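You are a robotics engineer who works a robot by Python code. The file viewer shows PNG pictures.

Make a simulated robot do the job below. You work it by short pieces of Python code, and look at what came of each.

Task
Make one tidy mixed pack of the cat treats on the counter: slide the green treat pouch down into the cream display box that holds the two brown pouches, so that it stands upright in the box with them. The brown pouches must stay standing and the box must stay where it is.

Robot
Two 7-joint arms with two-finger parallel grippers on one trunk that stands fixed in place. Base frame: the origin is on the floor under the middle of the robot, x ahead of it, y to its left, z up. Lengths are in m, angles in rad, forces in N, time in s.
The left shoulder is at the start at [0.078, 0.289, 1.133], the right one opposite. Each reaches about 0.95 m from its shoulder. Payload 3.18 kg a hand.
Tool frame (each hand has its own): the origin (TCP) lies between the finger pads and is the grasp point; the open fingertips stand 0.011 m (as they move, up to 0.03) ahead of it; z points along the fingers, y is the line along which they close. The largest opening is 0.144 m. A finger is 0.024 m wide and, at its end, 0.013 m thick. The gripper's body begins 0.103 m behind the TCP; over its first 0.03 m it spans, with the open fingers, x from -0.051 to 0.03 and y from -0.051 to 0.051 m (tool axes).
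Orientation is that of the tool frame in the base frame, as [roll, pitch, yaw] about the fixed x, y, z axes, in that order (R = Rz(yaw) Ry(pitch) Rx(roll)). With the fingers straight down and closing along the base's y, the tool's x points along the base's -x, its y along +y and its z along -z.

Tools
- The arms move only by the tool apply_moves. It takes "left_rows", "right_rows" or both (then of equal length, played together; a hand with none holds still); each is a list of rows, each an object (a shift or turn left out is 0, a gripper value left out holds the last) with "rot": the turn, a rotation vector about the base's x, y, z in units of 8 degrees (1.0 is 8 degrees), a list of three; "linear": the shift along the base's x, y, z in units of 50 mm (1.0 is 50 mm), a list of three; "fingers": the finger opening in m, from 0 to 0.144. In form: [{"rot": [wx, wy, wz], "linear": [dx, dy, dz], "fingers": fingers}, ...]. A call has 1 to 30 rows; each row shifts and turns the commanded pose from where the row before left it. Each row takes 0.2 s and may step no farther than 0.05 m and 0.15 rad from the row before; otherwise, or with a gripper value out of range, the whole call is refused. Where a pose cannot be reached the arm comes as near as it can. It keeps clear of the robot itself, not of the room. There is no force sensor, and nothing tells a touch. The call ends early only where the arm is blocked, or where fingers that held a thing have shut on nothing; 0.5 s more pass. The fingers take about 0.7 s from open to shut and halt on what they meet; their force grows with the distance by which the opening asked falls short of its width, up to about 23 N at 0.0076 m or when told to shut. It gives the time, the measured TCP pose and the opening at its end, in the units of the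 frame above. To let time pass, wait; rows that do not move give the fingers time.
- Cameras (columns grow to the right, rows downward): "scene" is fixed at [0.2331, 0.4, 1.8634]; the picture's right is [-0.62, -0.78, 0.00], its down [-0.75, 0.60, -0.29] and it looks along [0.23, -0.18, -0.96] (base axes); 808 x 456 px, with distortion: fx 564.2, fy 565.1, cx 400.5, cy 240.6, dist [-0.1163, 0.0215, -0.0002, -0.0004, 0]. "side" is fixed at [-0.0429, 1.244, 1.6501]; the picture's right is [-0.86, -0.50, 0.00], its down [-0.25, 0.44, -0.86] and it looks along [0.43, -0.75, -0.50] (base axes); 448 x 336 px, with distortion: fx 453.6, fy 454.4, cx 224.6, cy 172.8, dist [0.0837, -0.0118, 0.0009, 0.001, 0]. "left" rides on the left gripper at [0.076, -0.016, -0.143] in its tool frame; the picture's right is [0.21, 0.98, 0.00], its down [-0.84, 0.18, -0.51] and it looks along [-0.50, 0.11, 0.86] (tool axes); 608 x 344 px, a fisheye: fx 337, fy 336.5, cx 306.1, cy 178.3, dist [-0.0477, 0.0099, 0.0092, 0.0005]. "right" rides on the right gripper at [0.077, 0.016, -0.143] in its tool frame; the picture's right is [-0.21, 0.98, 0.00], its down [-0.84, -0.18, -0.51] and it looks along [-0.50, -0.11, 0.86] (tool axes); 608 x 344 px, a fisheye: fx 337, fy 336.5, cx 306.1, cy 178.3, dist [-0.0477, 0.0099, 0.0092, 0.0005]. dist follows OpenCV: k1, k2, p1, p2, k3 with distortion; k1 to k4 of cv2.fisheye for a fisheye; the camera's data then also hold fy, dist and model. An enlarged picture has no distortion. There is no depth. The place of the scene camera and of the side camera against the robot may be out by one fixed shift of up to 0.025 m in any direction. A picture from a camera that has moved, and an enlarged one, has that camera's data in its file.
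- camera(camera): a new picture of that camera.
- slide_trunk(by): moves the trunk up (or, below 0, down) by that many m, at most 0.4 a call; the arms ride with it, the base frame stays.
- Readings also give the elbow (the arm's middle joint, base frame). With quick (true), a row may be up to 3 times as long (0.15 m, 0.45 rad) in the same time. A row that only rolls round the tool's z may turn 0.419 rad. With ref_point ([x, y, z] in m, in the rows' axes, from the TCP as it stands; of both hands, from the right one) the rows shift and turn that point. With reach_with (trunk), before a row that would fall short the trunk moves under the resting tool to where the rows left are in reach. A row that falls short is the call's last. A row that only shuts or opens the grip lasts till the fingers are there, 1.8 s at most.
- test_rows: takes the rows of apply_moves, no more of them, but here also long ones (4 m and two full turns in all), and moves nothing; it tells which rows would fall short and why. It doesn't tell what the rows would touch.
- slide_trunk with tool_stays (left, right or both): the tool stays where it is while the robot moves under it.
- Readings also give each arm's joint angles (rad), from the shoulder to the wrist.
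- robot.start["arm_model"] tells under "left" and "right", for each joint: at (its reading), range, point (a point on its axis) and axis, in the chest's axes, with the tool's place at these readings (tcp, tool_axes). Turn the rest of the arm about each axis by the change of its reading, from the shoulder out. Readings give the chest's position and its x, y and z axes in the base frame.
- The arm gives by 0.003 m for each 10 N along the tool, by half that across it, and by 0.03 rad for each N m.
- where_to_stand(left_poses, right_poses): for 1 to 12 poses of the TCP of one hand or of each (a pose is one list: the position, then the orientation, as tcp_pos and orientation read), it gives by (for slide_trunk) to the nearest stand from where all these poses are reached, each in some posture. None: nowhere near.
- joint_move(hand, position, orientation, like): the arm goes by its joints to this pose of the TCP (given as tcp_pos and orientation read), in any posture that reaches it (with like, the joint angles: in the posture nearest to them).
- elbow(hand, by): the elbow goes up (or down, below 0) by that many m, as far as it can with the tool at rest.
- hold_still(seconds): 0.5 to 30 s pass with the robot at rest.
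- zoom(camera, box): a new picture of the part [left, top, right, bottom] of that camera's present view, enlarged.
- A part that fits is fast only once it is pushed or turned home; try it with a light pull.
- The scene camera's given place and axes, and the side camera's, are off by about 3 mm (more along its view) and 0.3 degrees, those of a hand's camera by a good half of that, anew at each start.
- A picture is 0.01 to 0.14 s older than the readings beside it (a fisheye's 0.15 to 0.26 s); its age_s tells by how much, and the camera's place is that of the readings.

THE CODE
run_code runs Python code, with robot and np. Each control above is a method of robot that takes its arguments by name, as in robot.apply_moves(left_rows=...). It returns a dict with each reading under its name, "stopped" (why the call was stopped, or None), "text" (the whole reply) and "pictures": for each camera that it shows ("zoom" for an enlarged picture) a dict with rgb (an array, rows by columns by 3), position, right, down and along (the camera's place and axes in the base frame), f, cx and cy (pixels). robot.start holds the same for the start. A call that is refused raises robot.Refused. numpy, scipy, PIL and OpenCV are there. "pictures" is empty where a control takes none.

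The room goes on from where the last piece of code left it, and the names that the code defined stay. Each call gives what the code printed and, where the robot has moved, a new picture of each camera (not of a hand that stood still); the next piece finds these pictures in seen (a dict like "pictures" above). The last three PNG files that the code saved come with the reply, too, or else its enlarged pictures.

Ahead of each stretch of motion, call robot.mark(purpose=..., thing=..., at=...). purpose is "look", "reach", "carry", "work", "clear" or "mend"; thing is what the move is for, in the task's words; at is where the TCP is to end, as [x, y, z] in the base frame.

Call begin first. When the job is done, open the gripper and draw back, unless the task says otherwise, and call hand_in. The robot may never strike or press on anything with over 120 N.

Request:
begin()

```text
The code runs in /workdir/runs/start0.
time: 0.0
left_tcp_pos: [0.4238, 0.5359, 1.1313]
left_orientation: [3.142, 0.001, 3.139]
left_finger_gap: 0.1442
left_joint angles: [0.215, 2.166, 0.122, 1.768, 2.861, -2.005, 0.897]
left_elbow: [0.0897, 0.5907, 1.3426]
right_tcp_pos: [0.3416, 0.0125, 1.2361]
right_orientation: [-3.141, -0.002, -3.141]
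right_finger_gap: 0.1436
right_joint angles: [2.484, 0.147, -1.391, 1.59, -1.573, 2.239, -2.335]
right_elbow: [0.3333, -0.312, 1.3929]
trunk travel left (down, up): [-0.215, 0.155]
chest position: [0.0582, -0.0003, 1.1348]
chest axes: [[0.9911, 0.0, -0.1333], [0.0, 1.0, 0.0], [0.1333, 0.0, 0.9911]]
at 0 s; pictures: scene, right, left, side
```

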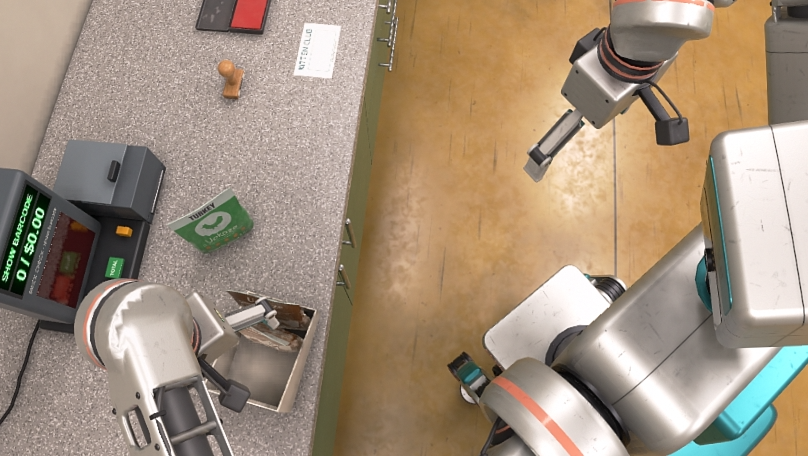

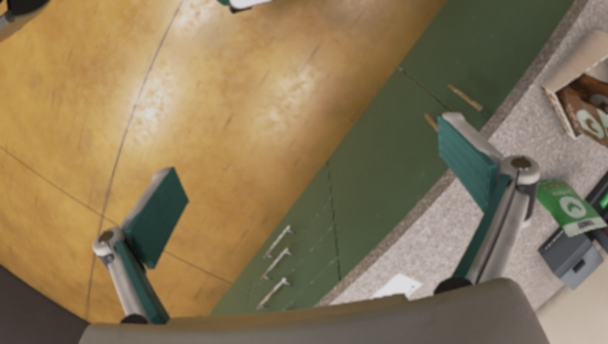

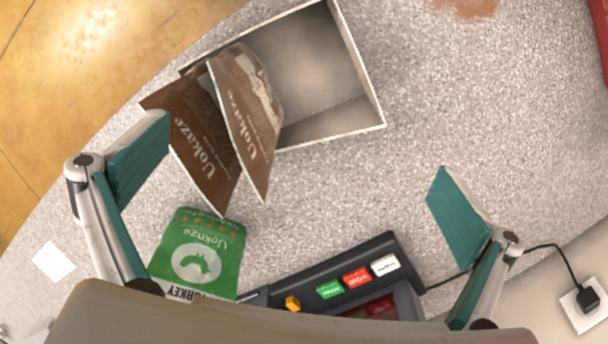

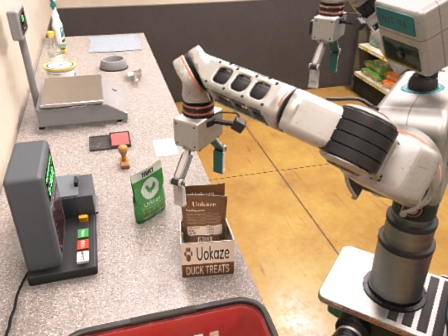

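```python
import json
print(robot.start.keys())
for k,v in robot.start['pictures'].items():
    print(k,{a:(b if a!='rgb' else b.shape) for a,b in v.items()})
print(robot.start['arm_model'])
from PIL import Image
z1=robot.zoom(camera='scene',box=[150,170,280,270])
z2=robot.zoom(camera='scene',box=[190,270,340,425])
z3=robot.zoom(camera='side',box=[115,145,250,290])
for z in (z1,z2,z3):
    print({a:(b if a!='rgb' else b.shape) for a,b in z['pictures']['zoom'].items()})
```

```text
dict_keys(['stopped', 'text', 'time', 'left_tcp_pos', 'left_orientation', 'left_finger_gap', 'left_joint angles', 'left_elbow', 'right_tcp_pos', 'right_orientation', 'right_finger_gap', 'right_joint angles', 'right_elbow', 'trunk travel left (down, up)', 'chest position', 'chest axes', 'pictures', 'arm_model'])
scene {'position': array([0.2331, 0.4   , 1.8634]), 'right': array([-0.6224, -0.7827,  0.    ]), 'down': array([-0.7488,  0.5954, -0.2911]), 'along': array([ 0.2279, -0.1812, -0.9567]), 'f': 564.2, 'cx': 400.5, 'cy': 240.6, 'fy': 565.1, 'dist': array([-0.1163,  0.0215, -0.0002, -0.0004,  0.    ]), 'model': 'radial', 'age_s': 0.027, 'rgb': (456, 808, 3)}
right {'position': array([0.2662, 0.0275, 1.3798]), 'right': array([2.089e-01, 9.780e-01, 9.000e-04]), 'down': array([ 0.8432, -0.1806,  0.5065]), 'along': array([ 0.4954, -0.1051, -0.8623]), 'f': 337.0, 'cx': 306.1, 'cy': 178.3, 'fy': 336.5, 'dist': array([-0.0477,  0.0099,  0.0092,  0.0005]), 'model': 'fisheye', 'age_s': 0.221, 'rgb': (344, 608, 3)}
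left {'position': array([0.3474, 0.5185, 1.2737]), 'right': array([-2.100e-01,  9.777e-01, -8.000e-04]), 'down': array([0.8426, 0.1814, 0.5071]), 'along': array([ 0.496 ,  0.1059, -0.8619]), 'f': 337.0, 'cx': 306.1, 'cy': 178.3, 'fy': 336.5, 'dist': array([-0.0477,  0.0099,  0.0092,  0.0005]), 'model': 'fisheye', 'age_s': 0.166, 'rgb': (344, 608, 3)}
side {'position': array([-0.0429,  1.244 ,  1.6501]), 'right': array([-0.8649, -0.5019,  0.    ]), 'down': array([-0.2528,  0.4356, -0.8639]), 'along': array([ 0.4336, -0.7472, -0.5037]), 'f': 453.6, 'cx': 224.6, 'cy': 172.8, 'fy': 454.4, 'dist': array([ 0.0837, -0.0118,  0.0009,  0.001 ,  0.    ]), 'model': 'radial', 'age_s': 0.054, 'rgb': (336, 448, 3)}
{'left': {'at': [0.21433, 2.16543, 0.12182, 1.76819, 2.8599, -2.00591, 0.89762], 'range': [[-1.15192, 2.96706], [-0.40143, 2.56563], [-2.56563, 2.56563], [0.03491, 2.51327], [-2.86234, 2.86234], [-2.86234, 2.86234], [-3.00197, 3.00197]], 'point': [[0.02, 0.2156, 0.0], [0.02, 0.2886, 0.0], [0.007, 0.379, 0.0598], [0.0063, 0.588, 0.2089], [0.111, 0.5883, 0.2487], [0.3288, 0.5359, 0.2935], [0.3362, 0.5359, 0.239]], 'axis': [[0.0, -1.0, 0.0], [0.9771, 0.0, 0.2126], [0.1191, -0.8284, -0.5474], [0.2935, 0.5561, -0.7776], [-0.9534, 0.2292, -0.196], [-0.7377, -0.5402, 0.405], [-0.1345, 0.0006, 0.9909]], 'slides': [False, False, False, False, False, False, False], 'tcp': [0.3626, 0.5358, 0.0448], 'tool_axes': [[-0.9909, -0.0009, -0.1345], [-0.0008, 1.0, -0.0008], [0.1345, -0.0006, -0.9909]]}, 'right': {'at': [2.4843, 0.14748, -1.3912, 1.58982, -1.57202, 2.23996, -2.3349], 'range': [[-1.15192, 2.96706], [-0.40143, 2.56563], [-2.56563, 2.56563], [0.03491, 2.51327], [-2.86234, 2.86234], [-2.86234, 2.86234], [-3.00197, 3.00197]], 'point': [[0.02, -0.2156, 0.0], [0.02, -0.2886, 0.0], [0.086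, -0.3046, 0.0855], [0.2384, -0.3116, 0.292], [0.2503, -0.2107, 0.3391], [0.2355, 0.0123, 0.3867], [0.2427, 0.0123, 0.3322]], 'axis': [[0.0, -1.0, 0.0], [0.7916, 0.0, -0.611], [0.6044, -0.1469, 0.783], [-0.7949, -0.1767, 0.5804], [-0.0647, 0.9759, 0.2086], [-0.5539, 0.5994, -0.5779], [0.1315, 0.0003, -0.9913]], 'slides': [False, False, False, False, False, False, False], 'tcp': [0.2685, 0.0123, 0.1379], 'tool_axes': [[-0.9913, 0.0001, -0.1315], [0.0001, 1.0, 0.0003], [0.1315, 0.0003, -0.9913]]}}
{'position': array([0.2331, 0.4   , 1.8634]), 'right': array([-0.6224, -0.7827,  0.    ]), 'down': array([-0.7488,  0.5954, -0.2911]), 'along': array([ 0.2279, -0.1812, -0.9567]), 'f': 2509.9, 'cx': 1244.5, 'cy': 321.3, 'age_s': 0.027, 'rgb': (455, 808, 3)}
{'position': array([0.2331, 0.4   , 1.8634]), 'right': array([-0.6224, -0.7827,  0.    ]), 'down': array([-0.7488,  0.5954, -0.2911]), 'along': array([ 0.2279, -0.1812, -0.9567]), 'f': 1604.4, 'cx': 798.2, 'cy': -83.8, 'age_s': 0.027, 'rgb': (455, 808, 3)}
{'position': array([-0.0429,  1.244 ,  1.6501]), 'right': array([-0.8649, -0.5019,  0.    ]), 'down': array([-0.2528,  0.4356, -0.8639]), 'along': array([ 0.4336, -0.7472, -0.5037]), 'f': 1048.6, 'cx': 320.8, 'cy': 64.0, 'age_s': 0.054, 'rgb': (333, 448, 3)}
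at 0 s; pictures: 002_zoom.png, 003_zoom.png, 004_zoom.png
```

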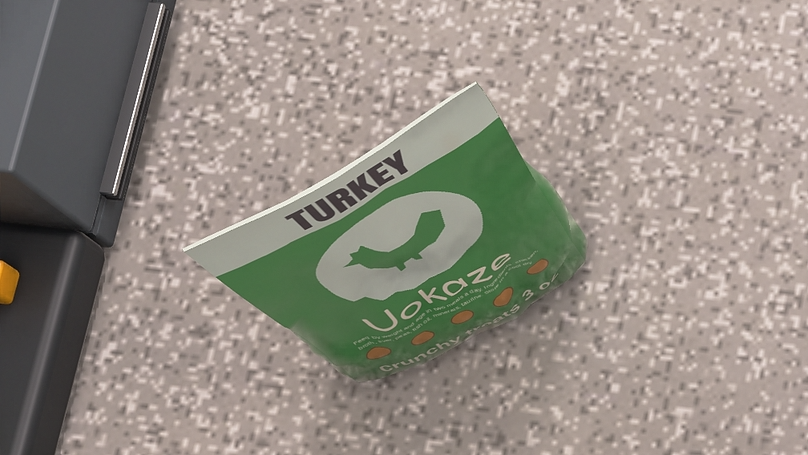

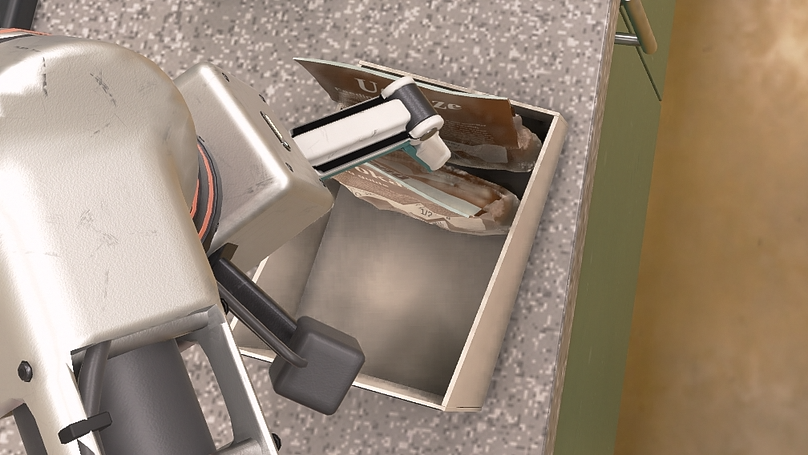

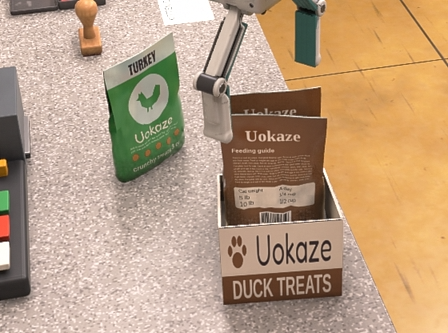

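```python
z4=robot.zoom(camera='side',box=[120,155,180,230])
z5=robot.zoom(camera='side',box=[165,175,250,285])
z6=robot.zoom(camera='left',box=[120,0,400,230])
Z={}
for i,z in enumerate((z1,z2,z3,z4,z5,z6)):
    Z[i+1]=z['pictures']['zoom']
    print({a:(b if a!='rgb' else b.shape) for a,b in z['pictures']['zoom'].items()})
```

```text
{'position': array([0.2331, 0.4   , 1.8634]), 'right': array([-0.6224, -0.7827,  0.    ]), 'down': array([-0.7488,  0.5954, -0.2911]), 'along': array([ 0.2279, -0.1812, -0.9567]), 'f': 2509.9, 'cx': 1244.5, 'cy': 321.3, 'age_s': 0.027, 'rgb': (455, 808, 3)}
{'position': array([0.2331, 0.4   , 1.8634]), 'right': array([-0.6224, -0.7827,  0.    ]), 'down': array([-0.7488,  0.5954, -0.2911]), 'along': array([ 0.2279, -0.1812, -0.9567]), 'f': 1604.4, 'cx': 798.2, 'cy': -83.8, 'age_s': 0.027, 'rgb': (455, 808, 3)}
{'position': array([-0.0429,  1.244 ,  1.6501]), 'right': array([-0.8649, -0.5019,  0.    ]), 'down': array([-0.2528,  0.4356, -0.8639]), 'along': array([ 0.4336, -0.7472, -0.5037]), 'f': 1048.6, 'cx': 320.8, 'cy': 64.0, 'age_s': 0.054, 'rgb': (333, 448, 3)}
{'position': array([-0.0429,  1.244 ,  1.6501]), 'right': array([-0.8649, -0.5019,  0.    ]), 'down': array([-0.2528,  0.4356, -0.8639]), 'along': array([ 0.4336, -0.7472, -0.5037]), 'f': 2020.7, 'cx': 555.0, 'cy': 78.9, 'age_s': 0.054, 'rgb': (333, 448, 3)}
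{'position': array([-0.0429,  1.244 ,  1.6501]), 'right': array([-0.8649, -0.5019,  0.    ]), 'down': array([-0.2528,  0.4356, -0.8639]), 'along': array([ 0.4336, -0.7472, -0.5037]), 'f': 1382.2, 'cx': 275.8, 'cy': -6.7, 'age_s': 0.054, 'rgb': (333, 448, 3)}
{'position': array([0.3474, 0.5185, 1.2737]), 'right': array([-2.100e-01,  9.777e-01, -8.000e-04]), 'down': array([0.8426, 0.1814, 0.5071]), 'along': array([ 0.496 ,  0.1059, -0.8619]), 'f': 583.0, 'cx': 419.0, 'cy': 453.6, 'age_s': 0.166, 'rgb': (608, 608, 3)}
at 0 s; pictures: 005_zoom.png, 006_zoom.png, 007_zoom.png
```

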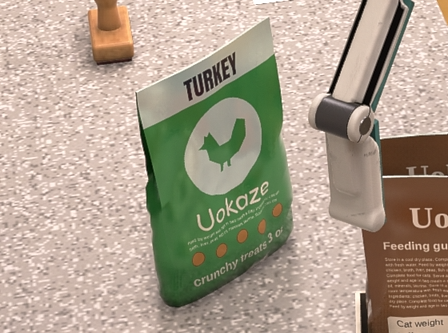

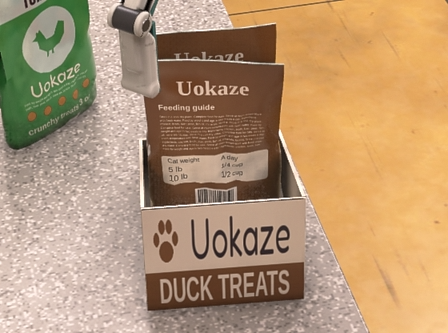

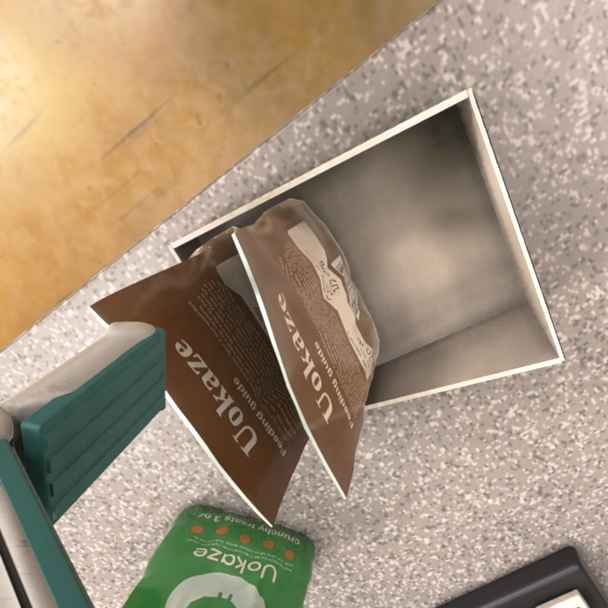

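```python
import cv2
from scipy.spatial.transform import Rotation as Rot
def ray(p,u,v):
    f=p['f']; fy=p.get('fy',f)
    if 'dist' in p:
        K=np.array([[f,0,p['cx']],[0,fy,p['cy']],[0,0,1.]])
        pt=np.array([[[u,v]]],float)
        if p['model']=='fisheye': x,y=cv2.fisheye.undistortPoints(pt,K,np.array(p['dist']))[0,0]
        else: x,y=cv2.undistortPoints(pt,K,np.array(p['dist']))[0,0]
    else: x=(u-p['cx'])/f; y=(v-p['cy'])/fy
    d=x*np.array(p['right'])+y*np.array(p['down'])+np.array(p['along'])
    return np.array(p['position'],float),d/np.linalg.norm(d)
def proj(p,X):
    d=np.array(X)-p['position']; c=np.array([d@p['right'],d@p['down'],d@p['along']])
    f=p['f']; fy=p.get('fy',f)
    if 'dist' in p:
        K=np.array([[f,0,p['cx']],[0,fy,p['cy']],[0,0,1.]])
        if p['model']=='fisheye': return cv2.fisheye.projectPoints(c.reshape(1,1,3),np.zeros(3),np.zeros(3),K,np.array(p['dist']))[0].ravel()
        return cv2.projectPoints(c.reshape(1,1,3),np.zeros(3),np.zeros(3),K,np.array(p['dist']))[0].ravel()
    return np.array([p['cx']+f*c[0]/c[2],p['cy']+fy*c[1]/c[2]])
def tri(*rs):
    A=np.zeros((3,3));b=np.zeros(3)
    for o,d in rs:
        M=np.eye(3)-np.outer(d,d);A+=M;b+=M@o
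    X=np.linalg.solve(A,b)
    return X,[round(float(np.linalg.norm(np.cross(X-o,d))),4) for o,d in rs]
def onz(r,z):
    o,d=r; return o+d*(z-o[2])/d[2]
np.set_printoptions(precision=4,suppress=True)
print('A sc/side',tri(ray(Z[2],444,410),ray(Z[5],306,199)))
print('A sc/left',tri(ray(Z[2],444,410),ray(Z[6],470,90)))
print('A side/left',tri(ray(Z[5],306,199),ray(Z[6],470,90)))
print('B side/left',tri(ray(Z[5],139,209),ray(Z[6],564,359)))
print('C sc/side',tri(ray(Z[2],560,113),ray(Z[5],282,134)))
print('C sc/left',tri(ray(Z[2],560,113),ray(Z[6],169,245)))
print('C side/left',tri(ray(Z[5],282,134),ray(Z[6],169,245)))
print('D sc/side',tri(ray(Z[2],358,61),ray(Z[5],139,140)))
print('A bottom',tri(ray(Z[2],481,409),ray(Z[5],304,299)))
print('G1',tri(ray(Z[1],184,247),ray(Z[4],137,91)))
print('G2',tri(ray(Z[1],477,83),ray(Z[4],270,17)))
print('brown back top edge-side',tri(ray(Z[2],509,99),ray(Z[5],276,25)),tri(ray(Z[6],91,307),ray(Z[5],276,25)))
print('brown front top edge-side',tri(ray(Z[2],474,215),ray(Z[5],284,64)),tri(ray(Z[6],235,233),ray(Z[5],284,64)))
print('brown back top far',tri(ray(Z[2],294,59),ray(Z[6],271,526)))
```

```text
A sc/side (array([0.3412, 0.5419, 1.0096]), [0.002, 0.002])
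A sc/left (array([0.3379, 0.5341, 1.0549]), [0.0012, 0.0012])
A side/left (array([0.3387, 0.5374, 1.0068]), [0.0024, 0.0024])
B side/left (array([0.4371, 0.61  , 1.0068]), [0.0029, 0.0029])
C sc/side (array([0.4408, 0.4063, 0.9469]), [0.0034, 0.0034])
C sc/left (array([0.4357, 0.4068, 0.9654]), [0.0041, 0.0041])
C side/left (array([0.4396, 0.3986, 0.9412]), [0.0016, 0.0016])
D sc/side (array([0.5377, 0.48  , 0.9516]), [0.0026, 0.0026])
A bottom (array([0.3415, 0.5417, 0.9117]), [0.0017, 0.0017])
G1 (array([0.6608, 0.5095, 1.0673]), [0.0029, 0.0029])
G2 (array([0.6495, 0.4003, 1.0669]), [0.003, 0.003])
brown back top edge-side (array([0.4364, 0.4216, 1.0661]), [0.002, 0.002]) (array([0.4361, 0.4138, 1.0609]), [0.0022, 0.0022])
brown front top edge-side (array([0.4009, 0.4688, 1.0666]), [0.0011, 0.0011]) (array([0.3981, 0.4659, 1.0651]), [0.0028, 0.0028])
brown back top far (array([0.5192, 0.4913, 1.0679]), [0.0047, 0.0047])
at 0 s; pictures: none, as the robot has not moved
```

```python
def zz(k,cam,box):
    Z[k]=robot.zoom(camera=cam,box=box)['pictures']['zoom']
    p=Z[k];print(k,p['f'],p['cx'],p['cy'],p['rgb'].shape,p['position'],p['along'])
zz(7,'right',[490,20,608,160])
zz(8,'right',[500,150,608,260])
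zz(9,'left',[125,185,275,320])
```

```text
7 681.5 -421.5 595.0 (608, 608, 3) [0.2662 0.0275 1.3798] [ 0.4954 -0.1051 -0.8623]
8 867.3 -574.9 197.4 (608, 608, 3) [0.2662 0.0275 1.3798] [ 0.4954 -0.1051 -0.8623]
9 1075.0 707.2 15.9 (608, 608, 3) [0.3474 0.5185 1.2737] [ 0.496   0.1059 -0.8619]
at 0 s; pictures: 008_zoom.png, 009_zoom.png, 010_zoom.png
```

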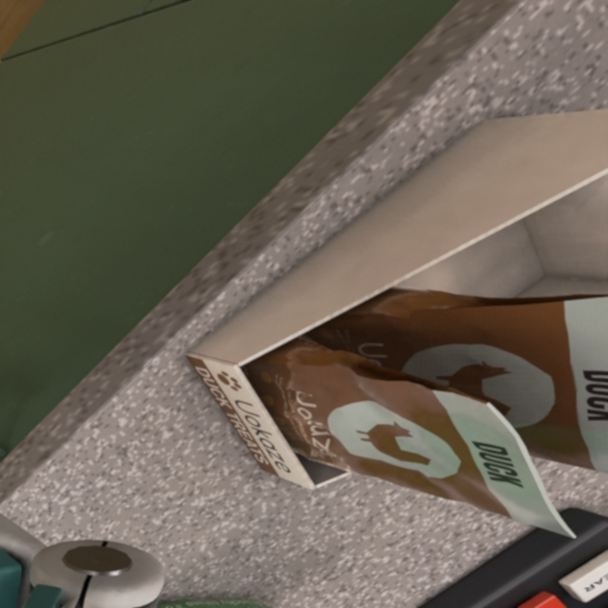

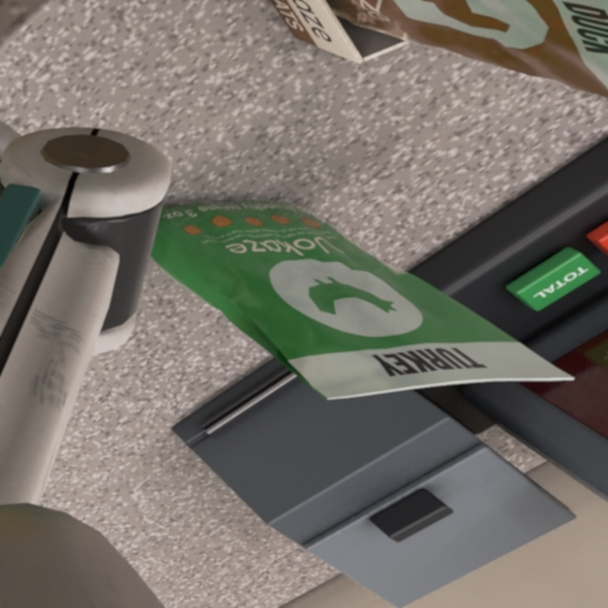

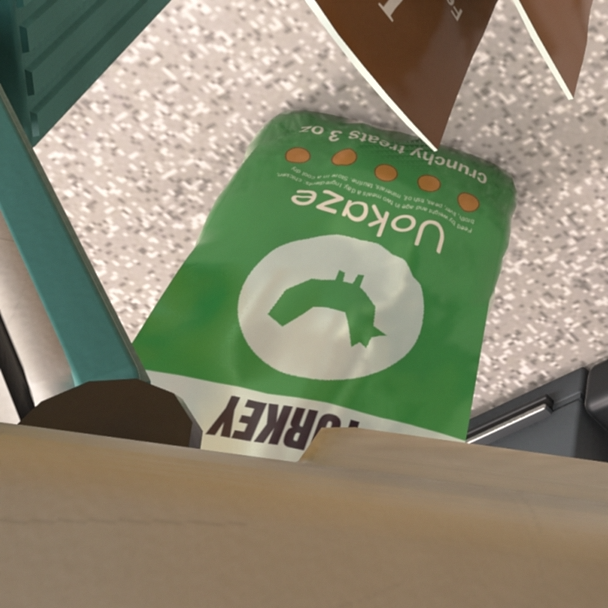

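```python
from scipy.optimize import least_squares
camof={1:'scene',2:'scene',3:'side',4:'side',5:'side',6:'left',7:'right',8:'right',9:'left'}
obs={'G1':{1:(184,247),4:(137,91),8:(574,379)},
'G2':{1:(477,83),4:(270,17),8:(328,398)},
'b1':{1:(217,277),4:(143,126),8:(520,342)},
'b2':{1:(499,117),4:(273,52),8:(288,361)},
'C':{2:(560,113),5:(282,134),6:(169,245),7:(240,367)},
'Cb':{2:(567,125),7:(187,355)},
'D':{2:(358,61),5:(139,140),7:(313,488),8:(361,62)},
'A':{2:(444,410),5:(306,199),6:(470,90)},
'Ab':{2:(481,409),5:(304,299),7:(487,120)},
'B':{5:(139,209),6:(564,359)},
'p1e':{2:(509,99),5:(276,25),6:(91,307),7:(490,404)},
'p1f':{2:(294,59),6:(271,526),7:(575,537),9:(436,150)},
'p2e':{2:(474,215),5:(284,64),6:(235,233)}}
for i,(a,b,c,d) in enumerate(zip([(378,353),(422,338),(462,317),(504,297),(538,267)],[(198,259),(219,250),(238,238),(260,226),(276,211)],[(468,202),(429,184),(388,172),(344,157),(297,155)],[(312,224),(282,220),(253,221),(222,222),(192,230)])):
    obs['o%d'%i]={1:a,4:b,9:c,8:d}
def adj(p,x):
    q=dict(p);R=Rot.from_rotvec(x[3:6]).as_matrix()
    B=np.array([p['right'],p['down'],p['along']]).T
    q['position']=p['position']+x[:3]
    Bn=B@R
    q['right'],q['down'],q['along']=Bn.T
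    return q
cams=['scene','side','left','right']
def camadj(k,x):
    c=camof[k];i=cams.index(c);y=x[6*i:6*i+6].copy();p=Z[k]
    B=np.array([p['right'],p['down'],p['along']]).T
    y[:3]=B@y[:3]
    if i<2:y[:3]+=x[24:27]
    return adj(p,y)
def bundle(obs):
    names=list(obs)
    X0=np.concatenate([tri(*[ray(Z[k],*uv) for k,uv in obs[n].items()])[0] for n in names])
    def res(x):
        r=[];C={k:camadj(k,x) for k in camof}
        for j,n in enumerate(names):
            for k,uv in obs[n].items():
                r+=list((proj(C[k],x[27+3*j:30+3*j])-uv)/1.2)
        for i in range(4):
            s=1 if i<2 else .55
            r+=list(x[6*i:6*i+3]/(np.array([.002,.002,.004])*s))+list(x[6*i+3:6*i+6]/(.004*s))
        r+=list(x[24:27]/.012)
        return np.array(r)
    s=least_squares(res,np.concatenate([np.zeros(27),X0]),x_scale=.001,loss='soft_l1')
    return s.x,{n:s.x[27+3*j:30+3*j] for j,n in enumerate(names)},s
xb,P,s=bundle(obs)
print(xb[:24].reshape(4,6),xb[24:27],np.sqrt(np.mean(s.fun**2)),np.abs(s.fun).max())
for n in P:print(n,P[n])
for a,b in [('A','B'),('C','D'),('A','C'),('B','D'),('G2','G1'),('b2','b1'),('p1e','p1f')]:
    d=P[b]-P[a];print(a,b,np.linalg.norm(d[:2]),np.degrees(np.arctan2(d[1],d[0])))
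zz(10,'scene',[0,130,180,345]);camof[10]='scene'
zz(11,'side',[0,130,120,290]);camof[11]='side'
```

```text
[[ 0.0004  0.0004 -0.0009  0.0016  0.0033  0.0037]
 [-0.0004 -0.      0.0011  0.002  -0.0018 -0.0037]
 [-0.      0.0008 -0.     -0.0007  0.0016 -0.001 ]
 [-0.0001 -0.0007  0.0001  0.001  -0.0001 -0.0002]] [-0.0054 -0.0031  0.0001] 0.6528628414158435 2.9194139471114986
G1 [0.6581 0.5041 1.0667]
G2 [0.6473 0.3942 1.0657]
b1 [0.6555 0.504  1.0425]
b2 [0.645  0.3952 1.0414]
C [0.4366 0.4018 0.9516]
Cb [0.4383 0.4022 0.9106]
D [0.5342 0.4738 0.95  ]
A [0.3374 0.5365 1.0101]
Ab [0.337  0.5364 0.9128]
B [0.4341 0.6084 1.0105]
p1e [0.4323 0.4166 1.0676]
p1f [0.5166 0.4886 1.0684]
p2e [0.3967 0.4645 1.0653]
o0 [0.6426 0.4851 0.9435]
o1 [0.6382 0.469  0.9416]
o2 [0.6358 0.4526 0.9413]
o3 [0.6327 0.4352 0.9408]
o4 [0.634  0.4179 0.9421]
A B 0.12052244436867304 36.599890462598935
C D 0.12132000725886126 36.40258192360386
A C 0.1672945021870616 -53.62801094847035
B D 0.16771101714273753 -53.35521553267161
G2 G1 0.11041403608105986 84.43024665588715
b2 b1 0.10929873646515142 84.50237720623291
p1e p1f 0.11082865294859594 40.47688358811766
10 1121.5 924.5 234.0 (455, 808, 3) [0.2331 0.4    1.8634] [ 0.2279 -0.1812 -0.9567]
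11 953.0 485.5 89.4 (333, 448, 3) [-0.0429  1.244   1.6501] [ 0.4336 -0.7472 -0.5037]
at 0 s; pictures: 011_zoom.png, 012_zoom.png
```

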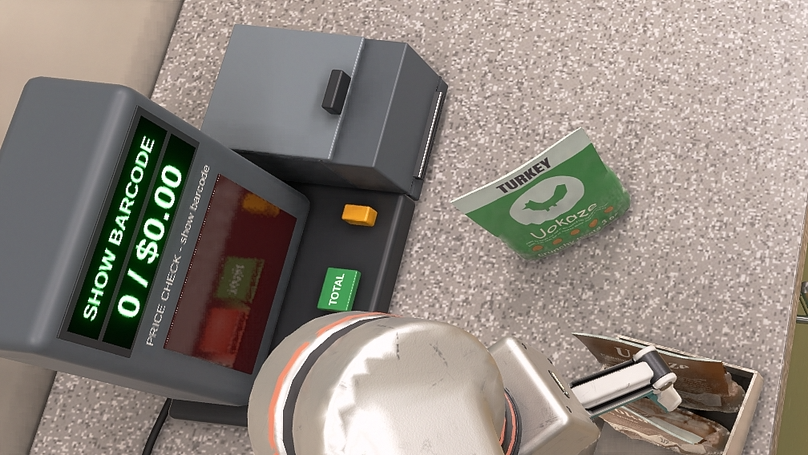

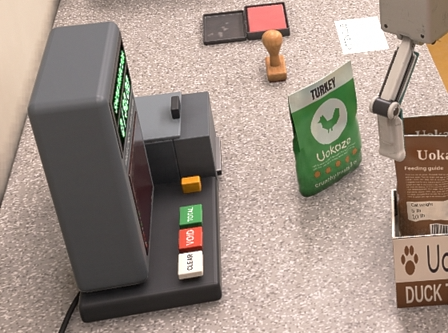

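```python
Cz={k:camadj(k,xb) for k in camof}
print('reg',tri(ray(Cz[10],132,90),ray(Cz[11],115,23)),tri(ray(Cz[10],50,358),ray(Cz[11],108,103)))
for uv in [(184,247),(260,213),(300,194),(336,175),(372,153),(410,128),(477,83)]:
    print(uv,onz(ray(Cz[1],*uv),1.0662))
def Rdown(yaw_deg): return Rot.from_euler('xyz',[np.pi,0,np.radians(yaw_deg)])
def mkrows(ps,Rs,gs=None):
    rows=[]
    for i in range(1,len(ps)):
        r={'linear':[float(a) for a in (np.array(ps[i])-ps[i-1])/0.05],'rot':[float(a) for a in np.degrees((Rs[i]*Rs[i-1].inv()).as_rotvec())/8]}
        if gs is not None:r['fingers']=float(np.clip(gs[i],0,0.144))
        rows.append(r)
    return rows
def ease(n,ramp=0.3):
    t=(np.arange(n)+.5)/n
    v=np.minimum(1,np.minimum(t,1-t)/ramp);v=np.sin(v*np.pi/2)
    return np.concatenate([[0],np.cumsum(v)/v.sum()])
def line(st,p1,R1,n,g1=None):
    p0=np.array(st['left_tcp_pos']);R0=Rot.from_euler('xyz',st['left_orientation'])
    s=ease(n);w=(R1*R0.inv()).as_rotvec()
    ps=[p0+(np.array(p1)-p0)*a for a in s];Rs=[Rot.from_rotvec(w*a)*R0 for a in s]
    gs=None if g1 is None else [st['left_finger_gap']+(g1-st['left_finger_gap'])*a for a in s]
    return mkrows(ps,Rs,gs)
st=robot.start
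pre=[0.648,0.450,1.122]
rows=line(st,pre,Rdown(84.4),16,0.06)
print(robot.test_rows(left_rows=rows)['text'])
# the whole job in long rows
ps=[np.array(st['left_tcp_pos']),pre,[0.648,0.45,1.068],[0.648,0.45,1.21],[0.53,0.56,1.21],[0.408,0.543,1.21],[0.408,0.543,1.07]]
Rs=[Rot.from_euler('xyz',st['left_orientation'])]+[Rdown(y) for y in (84.4,84.4,84.4,160,216.5,216.5)]
t=robot.test_rows(left_rows=mkrows([np.array(p) for p in ps],Rs));print(t)
```

```text
reg (array([0.8019, 0.6146, 1.173 ]), [0.0001, 0.0001]) (array([0.6692, 0.7391, 1.1724]), [0.0001, 0.0001])
(184, 247) [0.6591 0.5039 1.0662]
(260, 213) [0.6535 0.4775 1.0662]
(300, 194) [0.6509 0.4634 1.0662]
(336, 175) [0.649  0.4502 1.0662]
(372, 153) [0.6481 0.4363 1.0662]
(410, 128) [0.6477 0.4213 1.0662]
(477, 83) [0.6473 0.3943 1.0662]
every row is in reach
{'stopped': None, 'text': 'left hand would fall short: row 3, 4, 5, 6 (row 3: joint 5 at its end (1 is at the shoulder); short by 0.036 m and 0.017 rad; another posture of the arm reaches the last pose; with reach_with the robot looks for a place from which the rows are in reach)', 'left hand would fall short': 'row 3, 4, 5, 6 (row 3: joint 5 at its end (1 is at the shoulder); short by 0.036 m and 0.017 rad; another posture of the arm reaches the last pose; with reach_with the robot looks for a place from which the rows are in reach)', 'pictures': {}}
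at 0 s; pictures: scene, side
```

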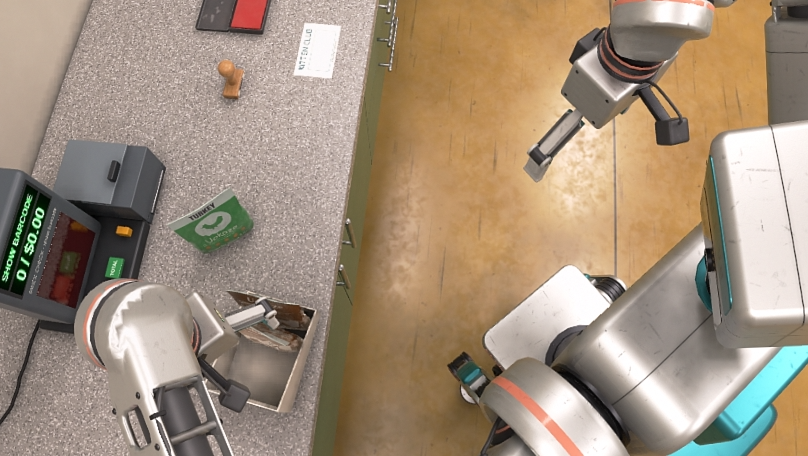

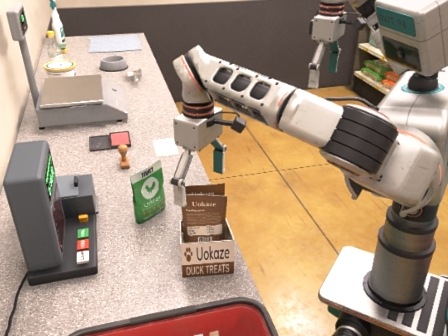

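```python
def pose(p,y): return [float(a) for a in p]+[np.pi,0,float(np.radians((y+180)%360-180))]
print(robot.where_to_stand(left_poses=[pose([0.648,0.45,1.068],84.4),pose([0.648,0.45,1.21],84.4),pose([0.408,0.543,1.21],216.5),pose([0.408,0.543,1.07],216.5)])['text'])
am=robot.start['arm_model']['left']
q0=np.array(am['at']);rng=np.array(am['range'])
def fk(q,cp,ca):
    T=np.eye(4)
    el=None
    for i in range(7):
        a=np.array(am['axis'][i]);a/=np.linalg.norm(a);p=np.array(am['point'][i])
        if i==3: el=T[:3,:3]@p+T[:3,3]
        R=Rot.from_rotvec(a*(q[i]-q0[i])).as_matrix();M=np.eye(4);M[:3,:3]=R;M[:3,3]=p-R@p;T=T@M
    C=np.array(ca).T
    return cp+C@(T[:3,:3]@am['tcp']+T[:3,3]),C@T[:3,:3]@np.array(am['tool_axes']).T,cp+C@el
cp=np.array(st['chest position']);ca=np.array(st['chest axes'])
print(fk(q0,cp,ca))
def test(way):
    ps=[np.array(st['left_tcp_pos'])]+[np.array(w[:3]) for w in way]
    Rs=[Rot.from_euler('xyz',st['left_orientation'])]+[Rdown(w[3]) for w in way]
    return robot.test_rows(left_rows=mkrows(ps,Rs))['text']
base=[pre+[84.4],[0.648,0.45,1.068,84.4]]
for h in (1.14,1.16,1.18,1.2):
    print(h,test(base+[[0.648,0.45,1.11,84.4],[0.53,0.56,h,160],[0.408,0.543,h,216.5],[0.408,0.543,1.07,216.5]]))
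```

```text
by: 0.1
(array([0.4235, 0.5355, 1.1309]), array([[-1.    , -0.0009,  0.0012],
       [-0.0009,  1.    , -0.0006],
       [-0.0012, -0.0007, -1.    ]]), array([0.0923, 0.5877, 1.341 ]))
1.14 left hand would fall short: row 5 (row 5: joint 5 at its end (1 is at the shoulder); short by 0.036 m and 0.279 rad; another posture of the arm reaches the last pose; with reach_with the robot looks for a place from which the rows are in reach)
1.16 left hand would fall short: row 4, 5 (row 4: joint 5 at its end (1 is at the shoulder); short by 0.005 m and 0.035 rad; another posture of the arm reaches the last pose; with reach_with the robot looks for a place from which the rows are in reach)
1.18 left hand would fall short: row 4, 5, 6 (row 4: joint 5 at its end (1 is at the shoulder); short by 0.046 m and 0.349 rad; another posture of the arm reaches the last pose; with reach_with the robot looks for a place from which the rows are in reach)
1.2 left hand would fall short: row 4, 5, 6 (row 4: joint 5 at its end (1 is at the shoulder); short by 0.08 m and 0.576 rad; another posture of the arm reaches the last pose; with reach_with the robot looks for a place from which the rows are in reach)
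at 0 s; pictures: scene, side
```

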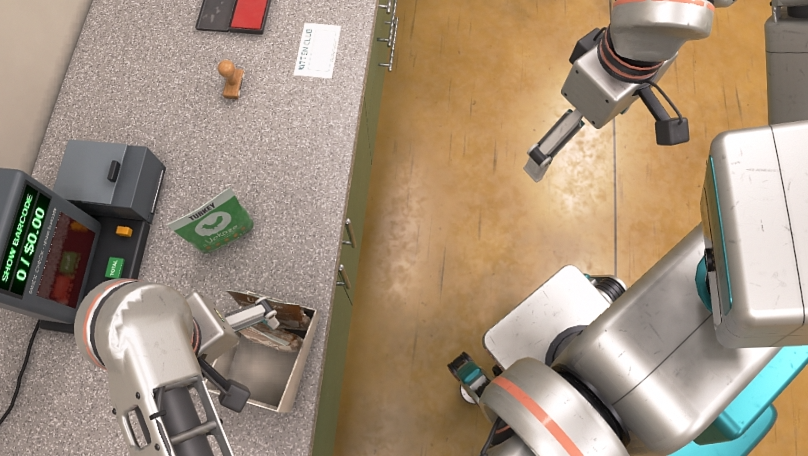

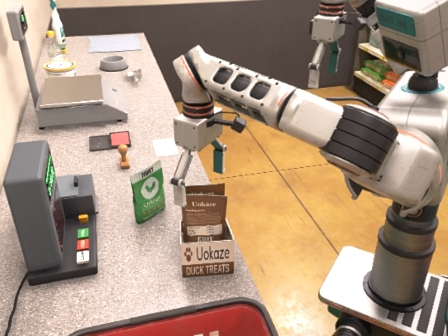

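```python
for h in (1.22,1.24,1.25):
    print(h,robot.where_to_stand(left_poses=[pose([0.648,0.45,1.06],84.4),pose([0.62,0.47,h-0.03],100),pose([0.53,0.52,h],160),pose([0.408,0.543,h],216.5),pose([0.408,0.543,1.06],216.5)])['text'])
print(test([[0.648,0.45,1.122-0.14,84.4],[0.648,0.45,1.06-0.14,84.4],[0.64,0.46,1.2-0.14,90],[0.53,0.52,1.245-0.14,160],[0.408,0.543,1.245-0.14,216.5],[0.408,0.543,1.06-0.14,216.5]]))
```

```text
1.22 by: 0.1
1.24 by: 0.1
1.25 by: 0.1
every row is in reach
at 0 s; pictures: scene, side
```

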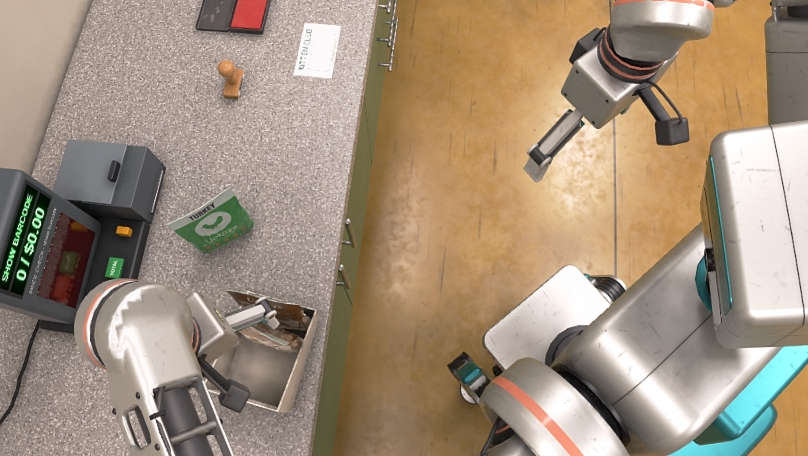

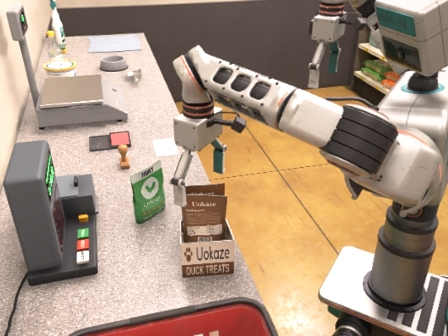

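```python
robot.mark(purpose='reach',thing='green treat pouch',at=[0.424,0.536,1.261])
st=robot.slide_trunk(by=0.13);print(st['text'])
print(test([[0.648,0.45,1.122,84.4],[0.648,0.45,1.06,84.4],[0.64,0.46,1.19,90],[0.53,0.52,1.24,160],[0.408,0.543,1.24,216.5],[0.408,0.543,1.06,216.5]]))
zz(12,'left',[160,10,360,190])
zz(13,'left',[170,150,300,280])
zz(14,'scene',[200,275,330,420])
```

```text
time: 2.3
left_tcp_pos: [0.4235, 0.5351, 1.2606]
left_orientation: [-3.14, 0.005, -3.14]
left_finger_gap: 0.1442
left_joint angles: [-0.024, 2.246, 0.12, 1.698, 2.854, -1.888, 0.78]
left_elbow: [0.0833, 0.5695, 1.4945]
right_tcp_pos: [0.3429, 0.0126, 1.3656]
right_orientation: [-3.14, -0.002, -3.141]
right_finger_gap: 0.1436
right_joint angles: [2.389, 0.147, -1.501, 1.532, -1.52, 2.187, -2.416]
right_elbow: [0.2995, -0.3113, 1.5339]
trunk travel left (down, up): [-0.345, 0.025]
chest position: [0.0301, 0.0014, 1.2655]
chest axes: [[1.0, 0.0, 0.0005], [0.0, 1.0, 0.0], [-0.0005, 0.0, 1.0]]
every row is in reach
12 865.1 452.8 548.9 (608, 608, 3) [0.346  0.5186 1.4027] [ 0.5016  0.1058 -0.8586]
13 1414.6 633.7 130.0 (608, 608, 3) [0.346  0.5186 1.4027] [ 0.5016  0.1058 -0.8586]
14 1717.2 824.8 -104.9 (455, 808, 3) [0.2331 0.4    1.8634] [ 0.2279 -0.1812 -0.9567]
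at 2 s; pictures: scene, right, left, side, 029_zoom.png, 030_zoom.png, 031_zoom.png
```

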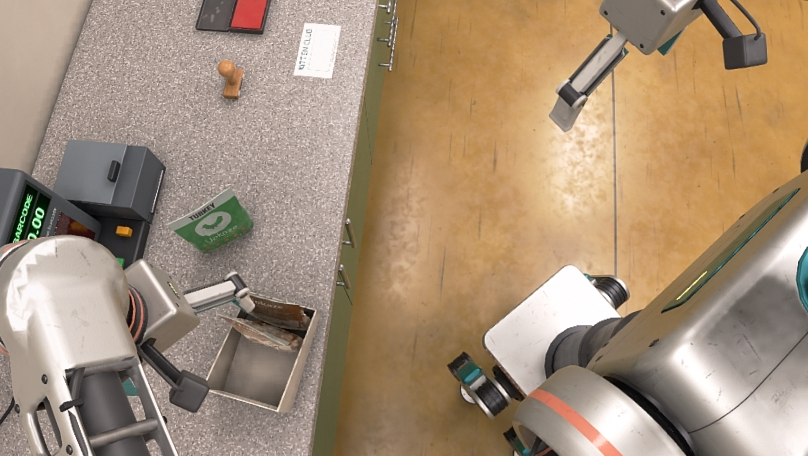

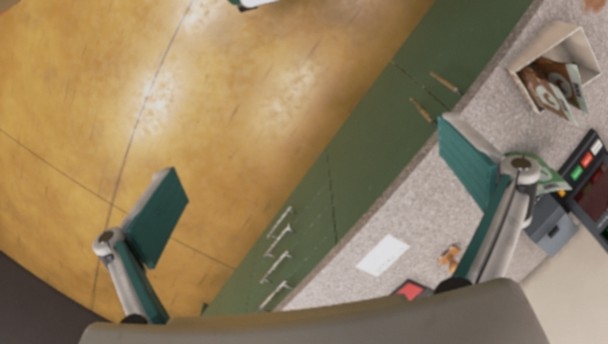

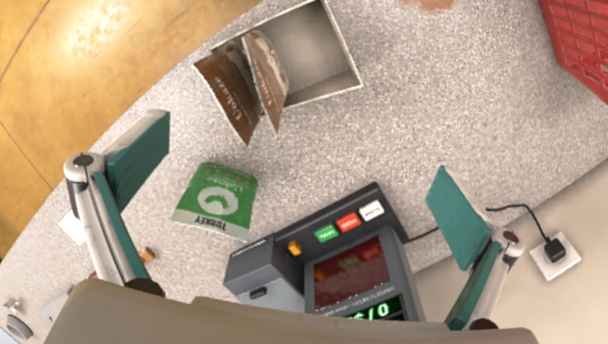

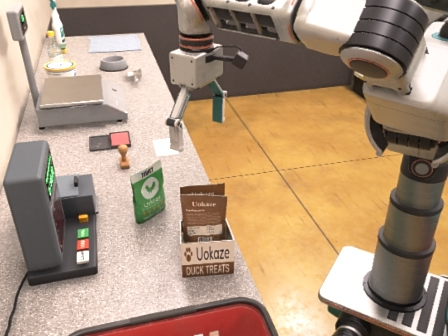

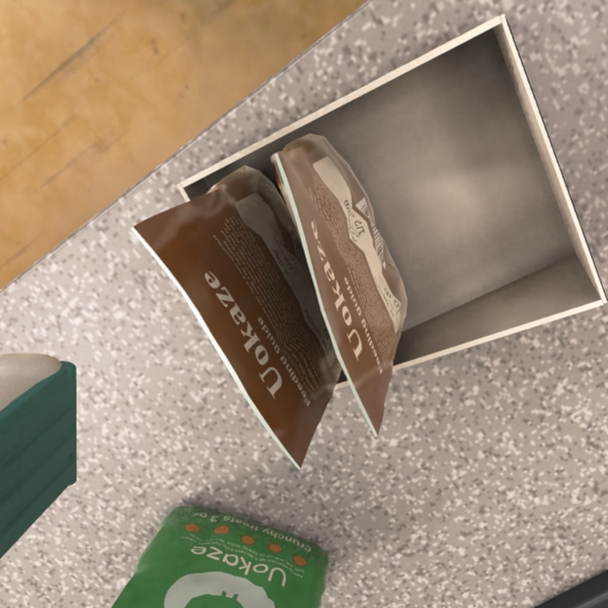

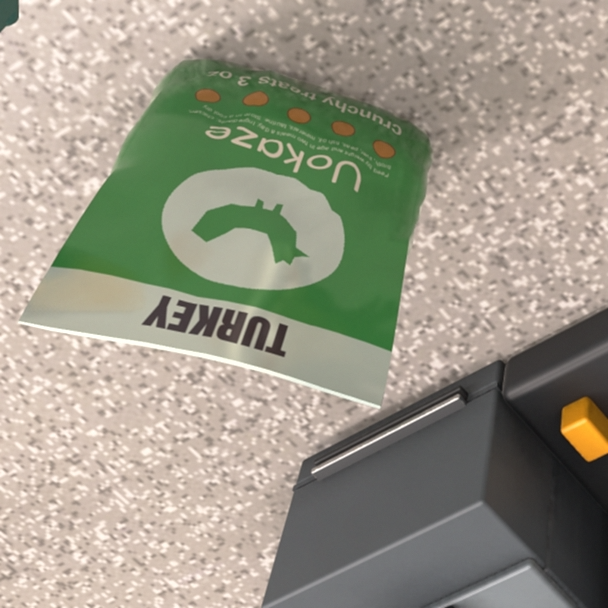

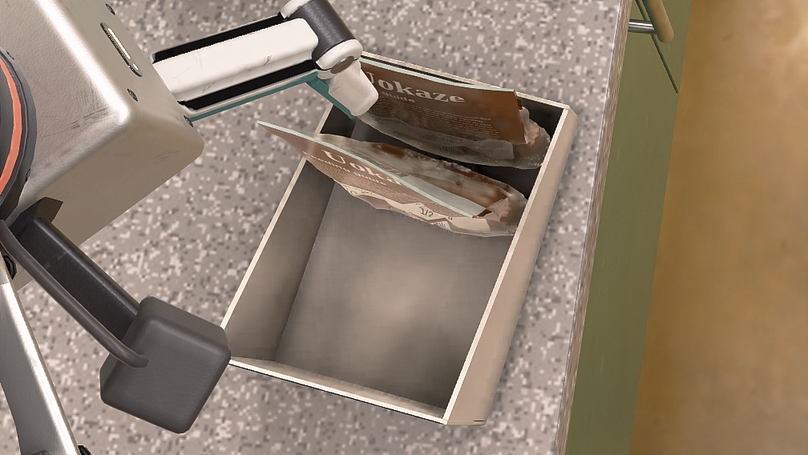

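```python
camof.update({12:'left',13:'left',14:'scene'})
obs['A'].update({12:(504,15),14:(446,424)});obs['B'].update({12:(605,304)});obs['C'].update({12:(178,185),14:(570,106)})
obs['p1e'].update({12:(133,229),14:(515,91)});obs['p1f'].update({12:(300,469)});obs['p2e'].update({12:(274,155),14:(478,215)})
obs['p2f']={12:(378,436),14:(258,123),6:(346,498),9:(571,99)}
obs['G1'][13]=(380,407);obs['G2'][13]=(19,322);obs['b1'][13]=(391,351);obs['b2'][13]=(51,267)
for i,uv in enumerate([(384,149),(343,129),(299,116),(256,99),(208,96)]):obs['o%d'%i][13]=uv
xb,P,s=bundle(obs)
print(xb[:24].reshape(4,6),xb[24:27],np.sqrt(np.mean(s.fun**2)),np.abs(s.fun).max())
for n in P:print(n,P[n])
mid=(P['G1']+P['G2'])/2;print(mid)
assert np.linalg.norm(mid-[0.6527,0.449,1.066])<0.006
pre=[mid[0]-0.004,mid[1]+0.0004,1.122]
robot.mark(purpose='reach',thing='green treat pouch',at=[float(a) for a in pre])
st=robot.apply_moves(left_rows=line(st,pre,Rdown(84.4),16,0.05));print(st['text'])
zz(15,'left',[200,60,420,280])
zz(16,'side',[110,120,200,230])
```

```text
[[ 0.0007 -0.0005 -0.0009  0.0015  0.004   0.0027]
 [-0.0003  0.0006 -0.0018 -0.0008 -0.0026 -0.0053]
 [ 0.0006  0.0011  0.0007  0.0012  0.004  -0.0002]
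 [-0.0012 -0.0006 -0.      0.0012 -0.0017 -0.0006]] [-0.006  -0.0014  0.0035] 0.6777687949119667 3.461583327915487
G1 [0.6606 0.5059 1.0638]
G2 [0.6498 0.3949 1.0633]
b1 [0.658  0.5055 1.0396]
b2 [0.6474 0.3958 1.0387]
C [0.4374 0.4022 0.9483]
Cb [0.439  0.4027 0.9073]
D [0.5357 0.4749 0.9467]
A [0.337  0.5381 1.0084]
Ab [0.3371 0.5376 0.9095]
B [0.4352 0.6102 1.0082]
p1e [0.433  0.4172 1.0654]
p1f [0.5179 0.4897 1.0659]
p2e [0.3973 0.4649 1.0619]
o0 [0.6449 0.4865 0.9397]
o1 [0.6404 0.4702 0.9379]
o2 [0.6381 0.4535 0.9377]
o3 [0.6349 0.4363 0.937 ]
o4 [0.6363 0.4188 0.9384]
p2f [0.4947 0.5196 1.0682]
[0.6552 0.4504 1.0636]
time: 5.8
left_tcp_pos: [0.6511, 0.4518, 1.1226]
left_orientation: [-3.137, -0.001, 1.477]
left_finger_gap: 0.0518
left_joint angles: [-1.063, 2.452, 0.883, 1.079, 2.627, -1.778, -0.883]
left_elbow: [0.3179, 0.5012, 1.3903]
right_tcp_pos: [0.3429, 0.0125, 1.3657]
right_orientation: [-3.14, -0.002, -3.141]
right_finger_gap: 0.1436
right_joint angles: [2.389, 0.147, -1.501, 1.534, -1.52, 2.185, -2.414]
right_elbow: [0.2995, -0.3113, 1.5339]
left joints allow a turn about the tool's z of: [2.094, -4.014]
trunk travel left (down, up): [-0.345, 0.025]
chest position: [0.0303, 0.0014, 1.2658]
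chest axes: [[1.0, 0.0, 0.0004], [0.0, 1.0, 0.0], [-0.0004, 0.0, 1.0]]
15 848.4 292.0 328.8 (608, 608, 3) [0.6427 0.5286 1.2663] [ 0.0542 -0.5015 -0.8635]
16 1377.0 434.4 159.8 (333, 448, 3) [-0.0429  1.244   1.6501] [ 0.4336 -0.7472 -0.5037]
at 6 s; pictures: scene, left, side, 034_zoom.png, 035_zoom.png
```

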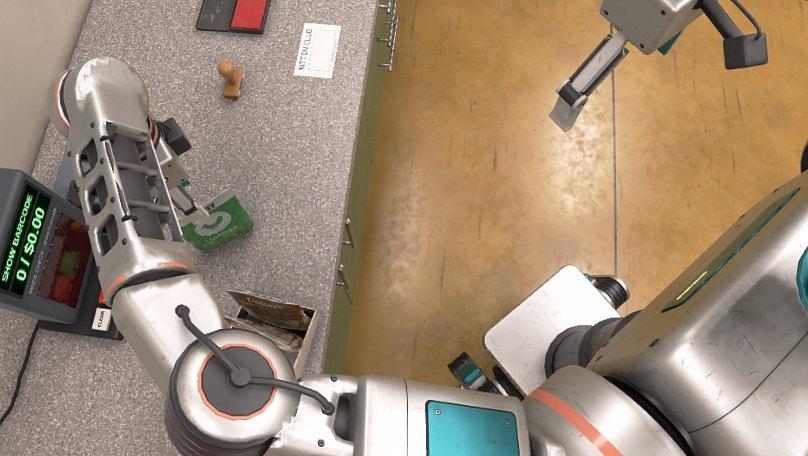

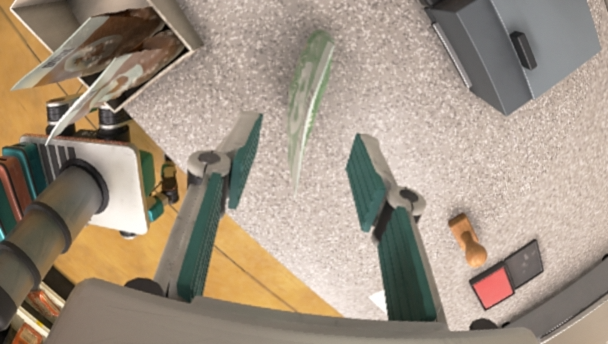

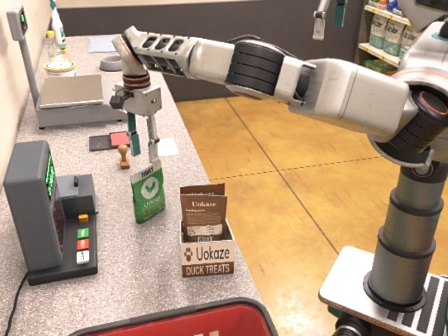

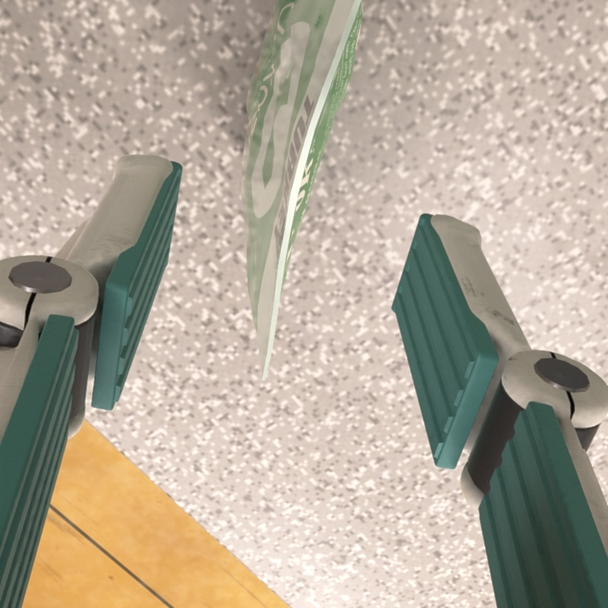

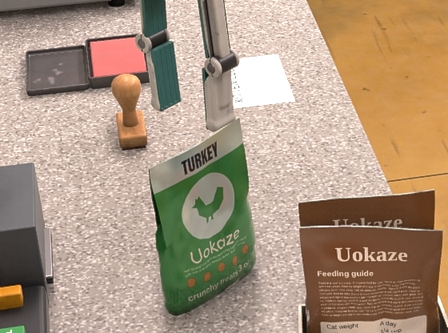

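```python
zz(17,'left',[220,15,410,205])
camof.update({15:'left',16:'side',17:'left'})
for nm,c in (('raw',Z[15]),('adj',camadj(15,xb))):
    print(nm,proj(c,P['G2']),proj(c,P['G1']))
    for uv in [(265,379),(283,258),(298,185),(322,100),(355,3)]:
        print(uv,onz(ray(c,*uv),1.0645))
    # fingertips: near tip corners of the pads
    Rt=Rot.from_euler('xyz',st['left_orientation']).as_matrix();pt=np.array(st['left_tcp_pos'])
    for uv in [(182,163),(420,214),(140,250),(478,350)]:
        o,d=ray(c,*uv);o=Rt.T@(o-pt);d=Rt.T@d
        print('tip',o+d*(0.012-o[0])/d[0])
print(proj(Z[17],P['G2']),proj(Z[17],P['G1']))
```

```text
17 945.1 273.4 528.0 (608, 608, 3) [0.6427 0.5286 1.2663] [ 0.0542 -0.5015 -0.8635]
raw [265.9644 374.2423] [365.2206 -37.3151]
(265, 379) [0.6496 0.394  1.0645]
(283, 258) [0.6505 0.4325 1.0645]
(298, 185) [0.652  0.453  1.0645]
(322, 100) [0.6551 0.4749 1.0645]
(355, 3) [0.6596 0.4974 1.0645]
tip [ 0.012  -0.0264  0.0281]
tip [0.012  0.0254 0.0265]
tip [ 0.012  -0.0285 -0.0158]
tip [ 0.012   0.0277 -0.0282]
adj [260.2106 371.3646] [359.1525 -42.4703]
(265, 379) [0.6514 0.3932 1.0645]
(283, 258) [0.6522 0.4317 1.0645]
(298, 185) [0.6536 0.4522 1.0645]
(322, 100) [0.6567 0.474  1.0645]
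(355, 3) [0.6611 0.4965 1.0645]
tip [ 0.012  -0.0247  0.026 ]
tip [0.012  0.0265 0.0245]
tip [ 0.012  -0.0268 -0.0175]
tip [ 0.012   0.0285 -0.0298]
[244.3969 578.6218] [354.9662 120.1554]
at 6 s; pictures: 037_zoom.png
```

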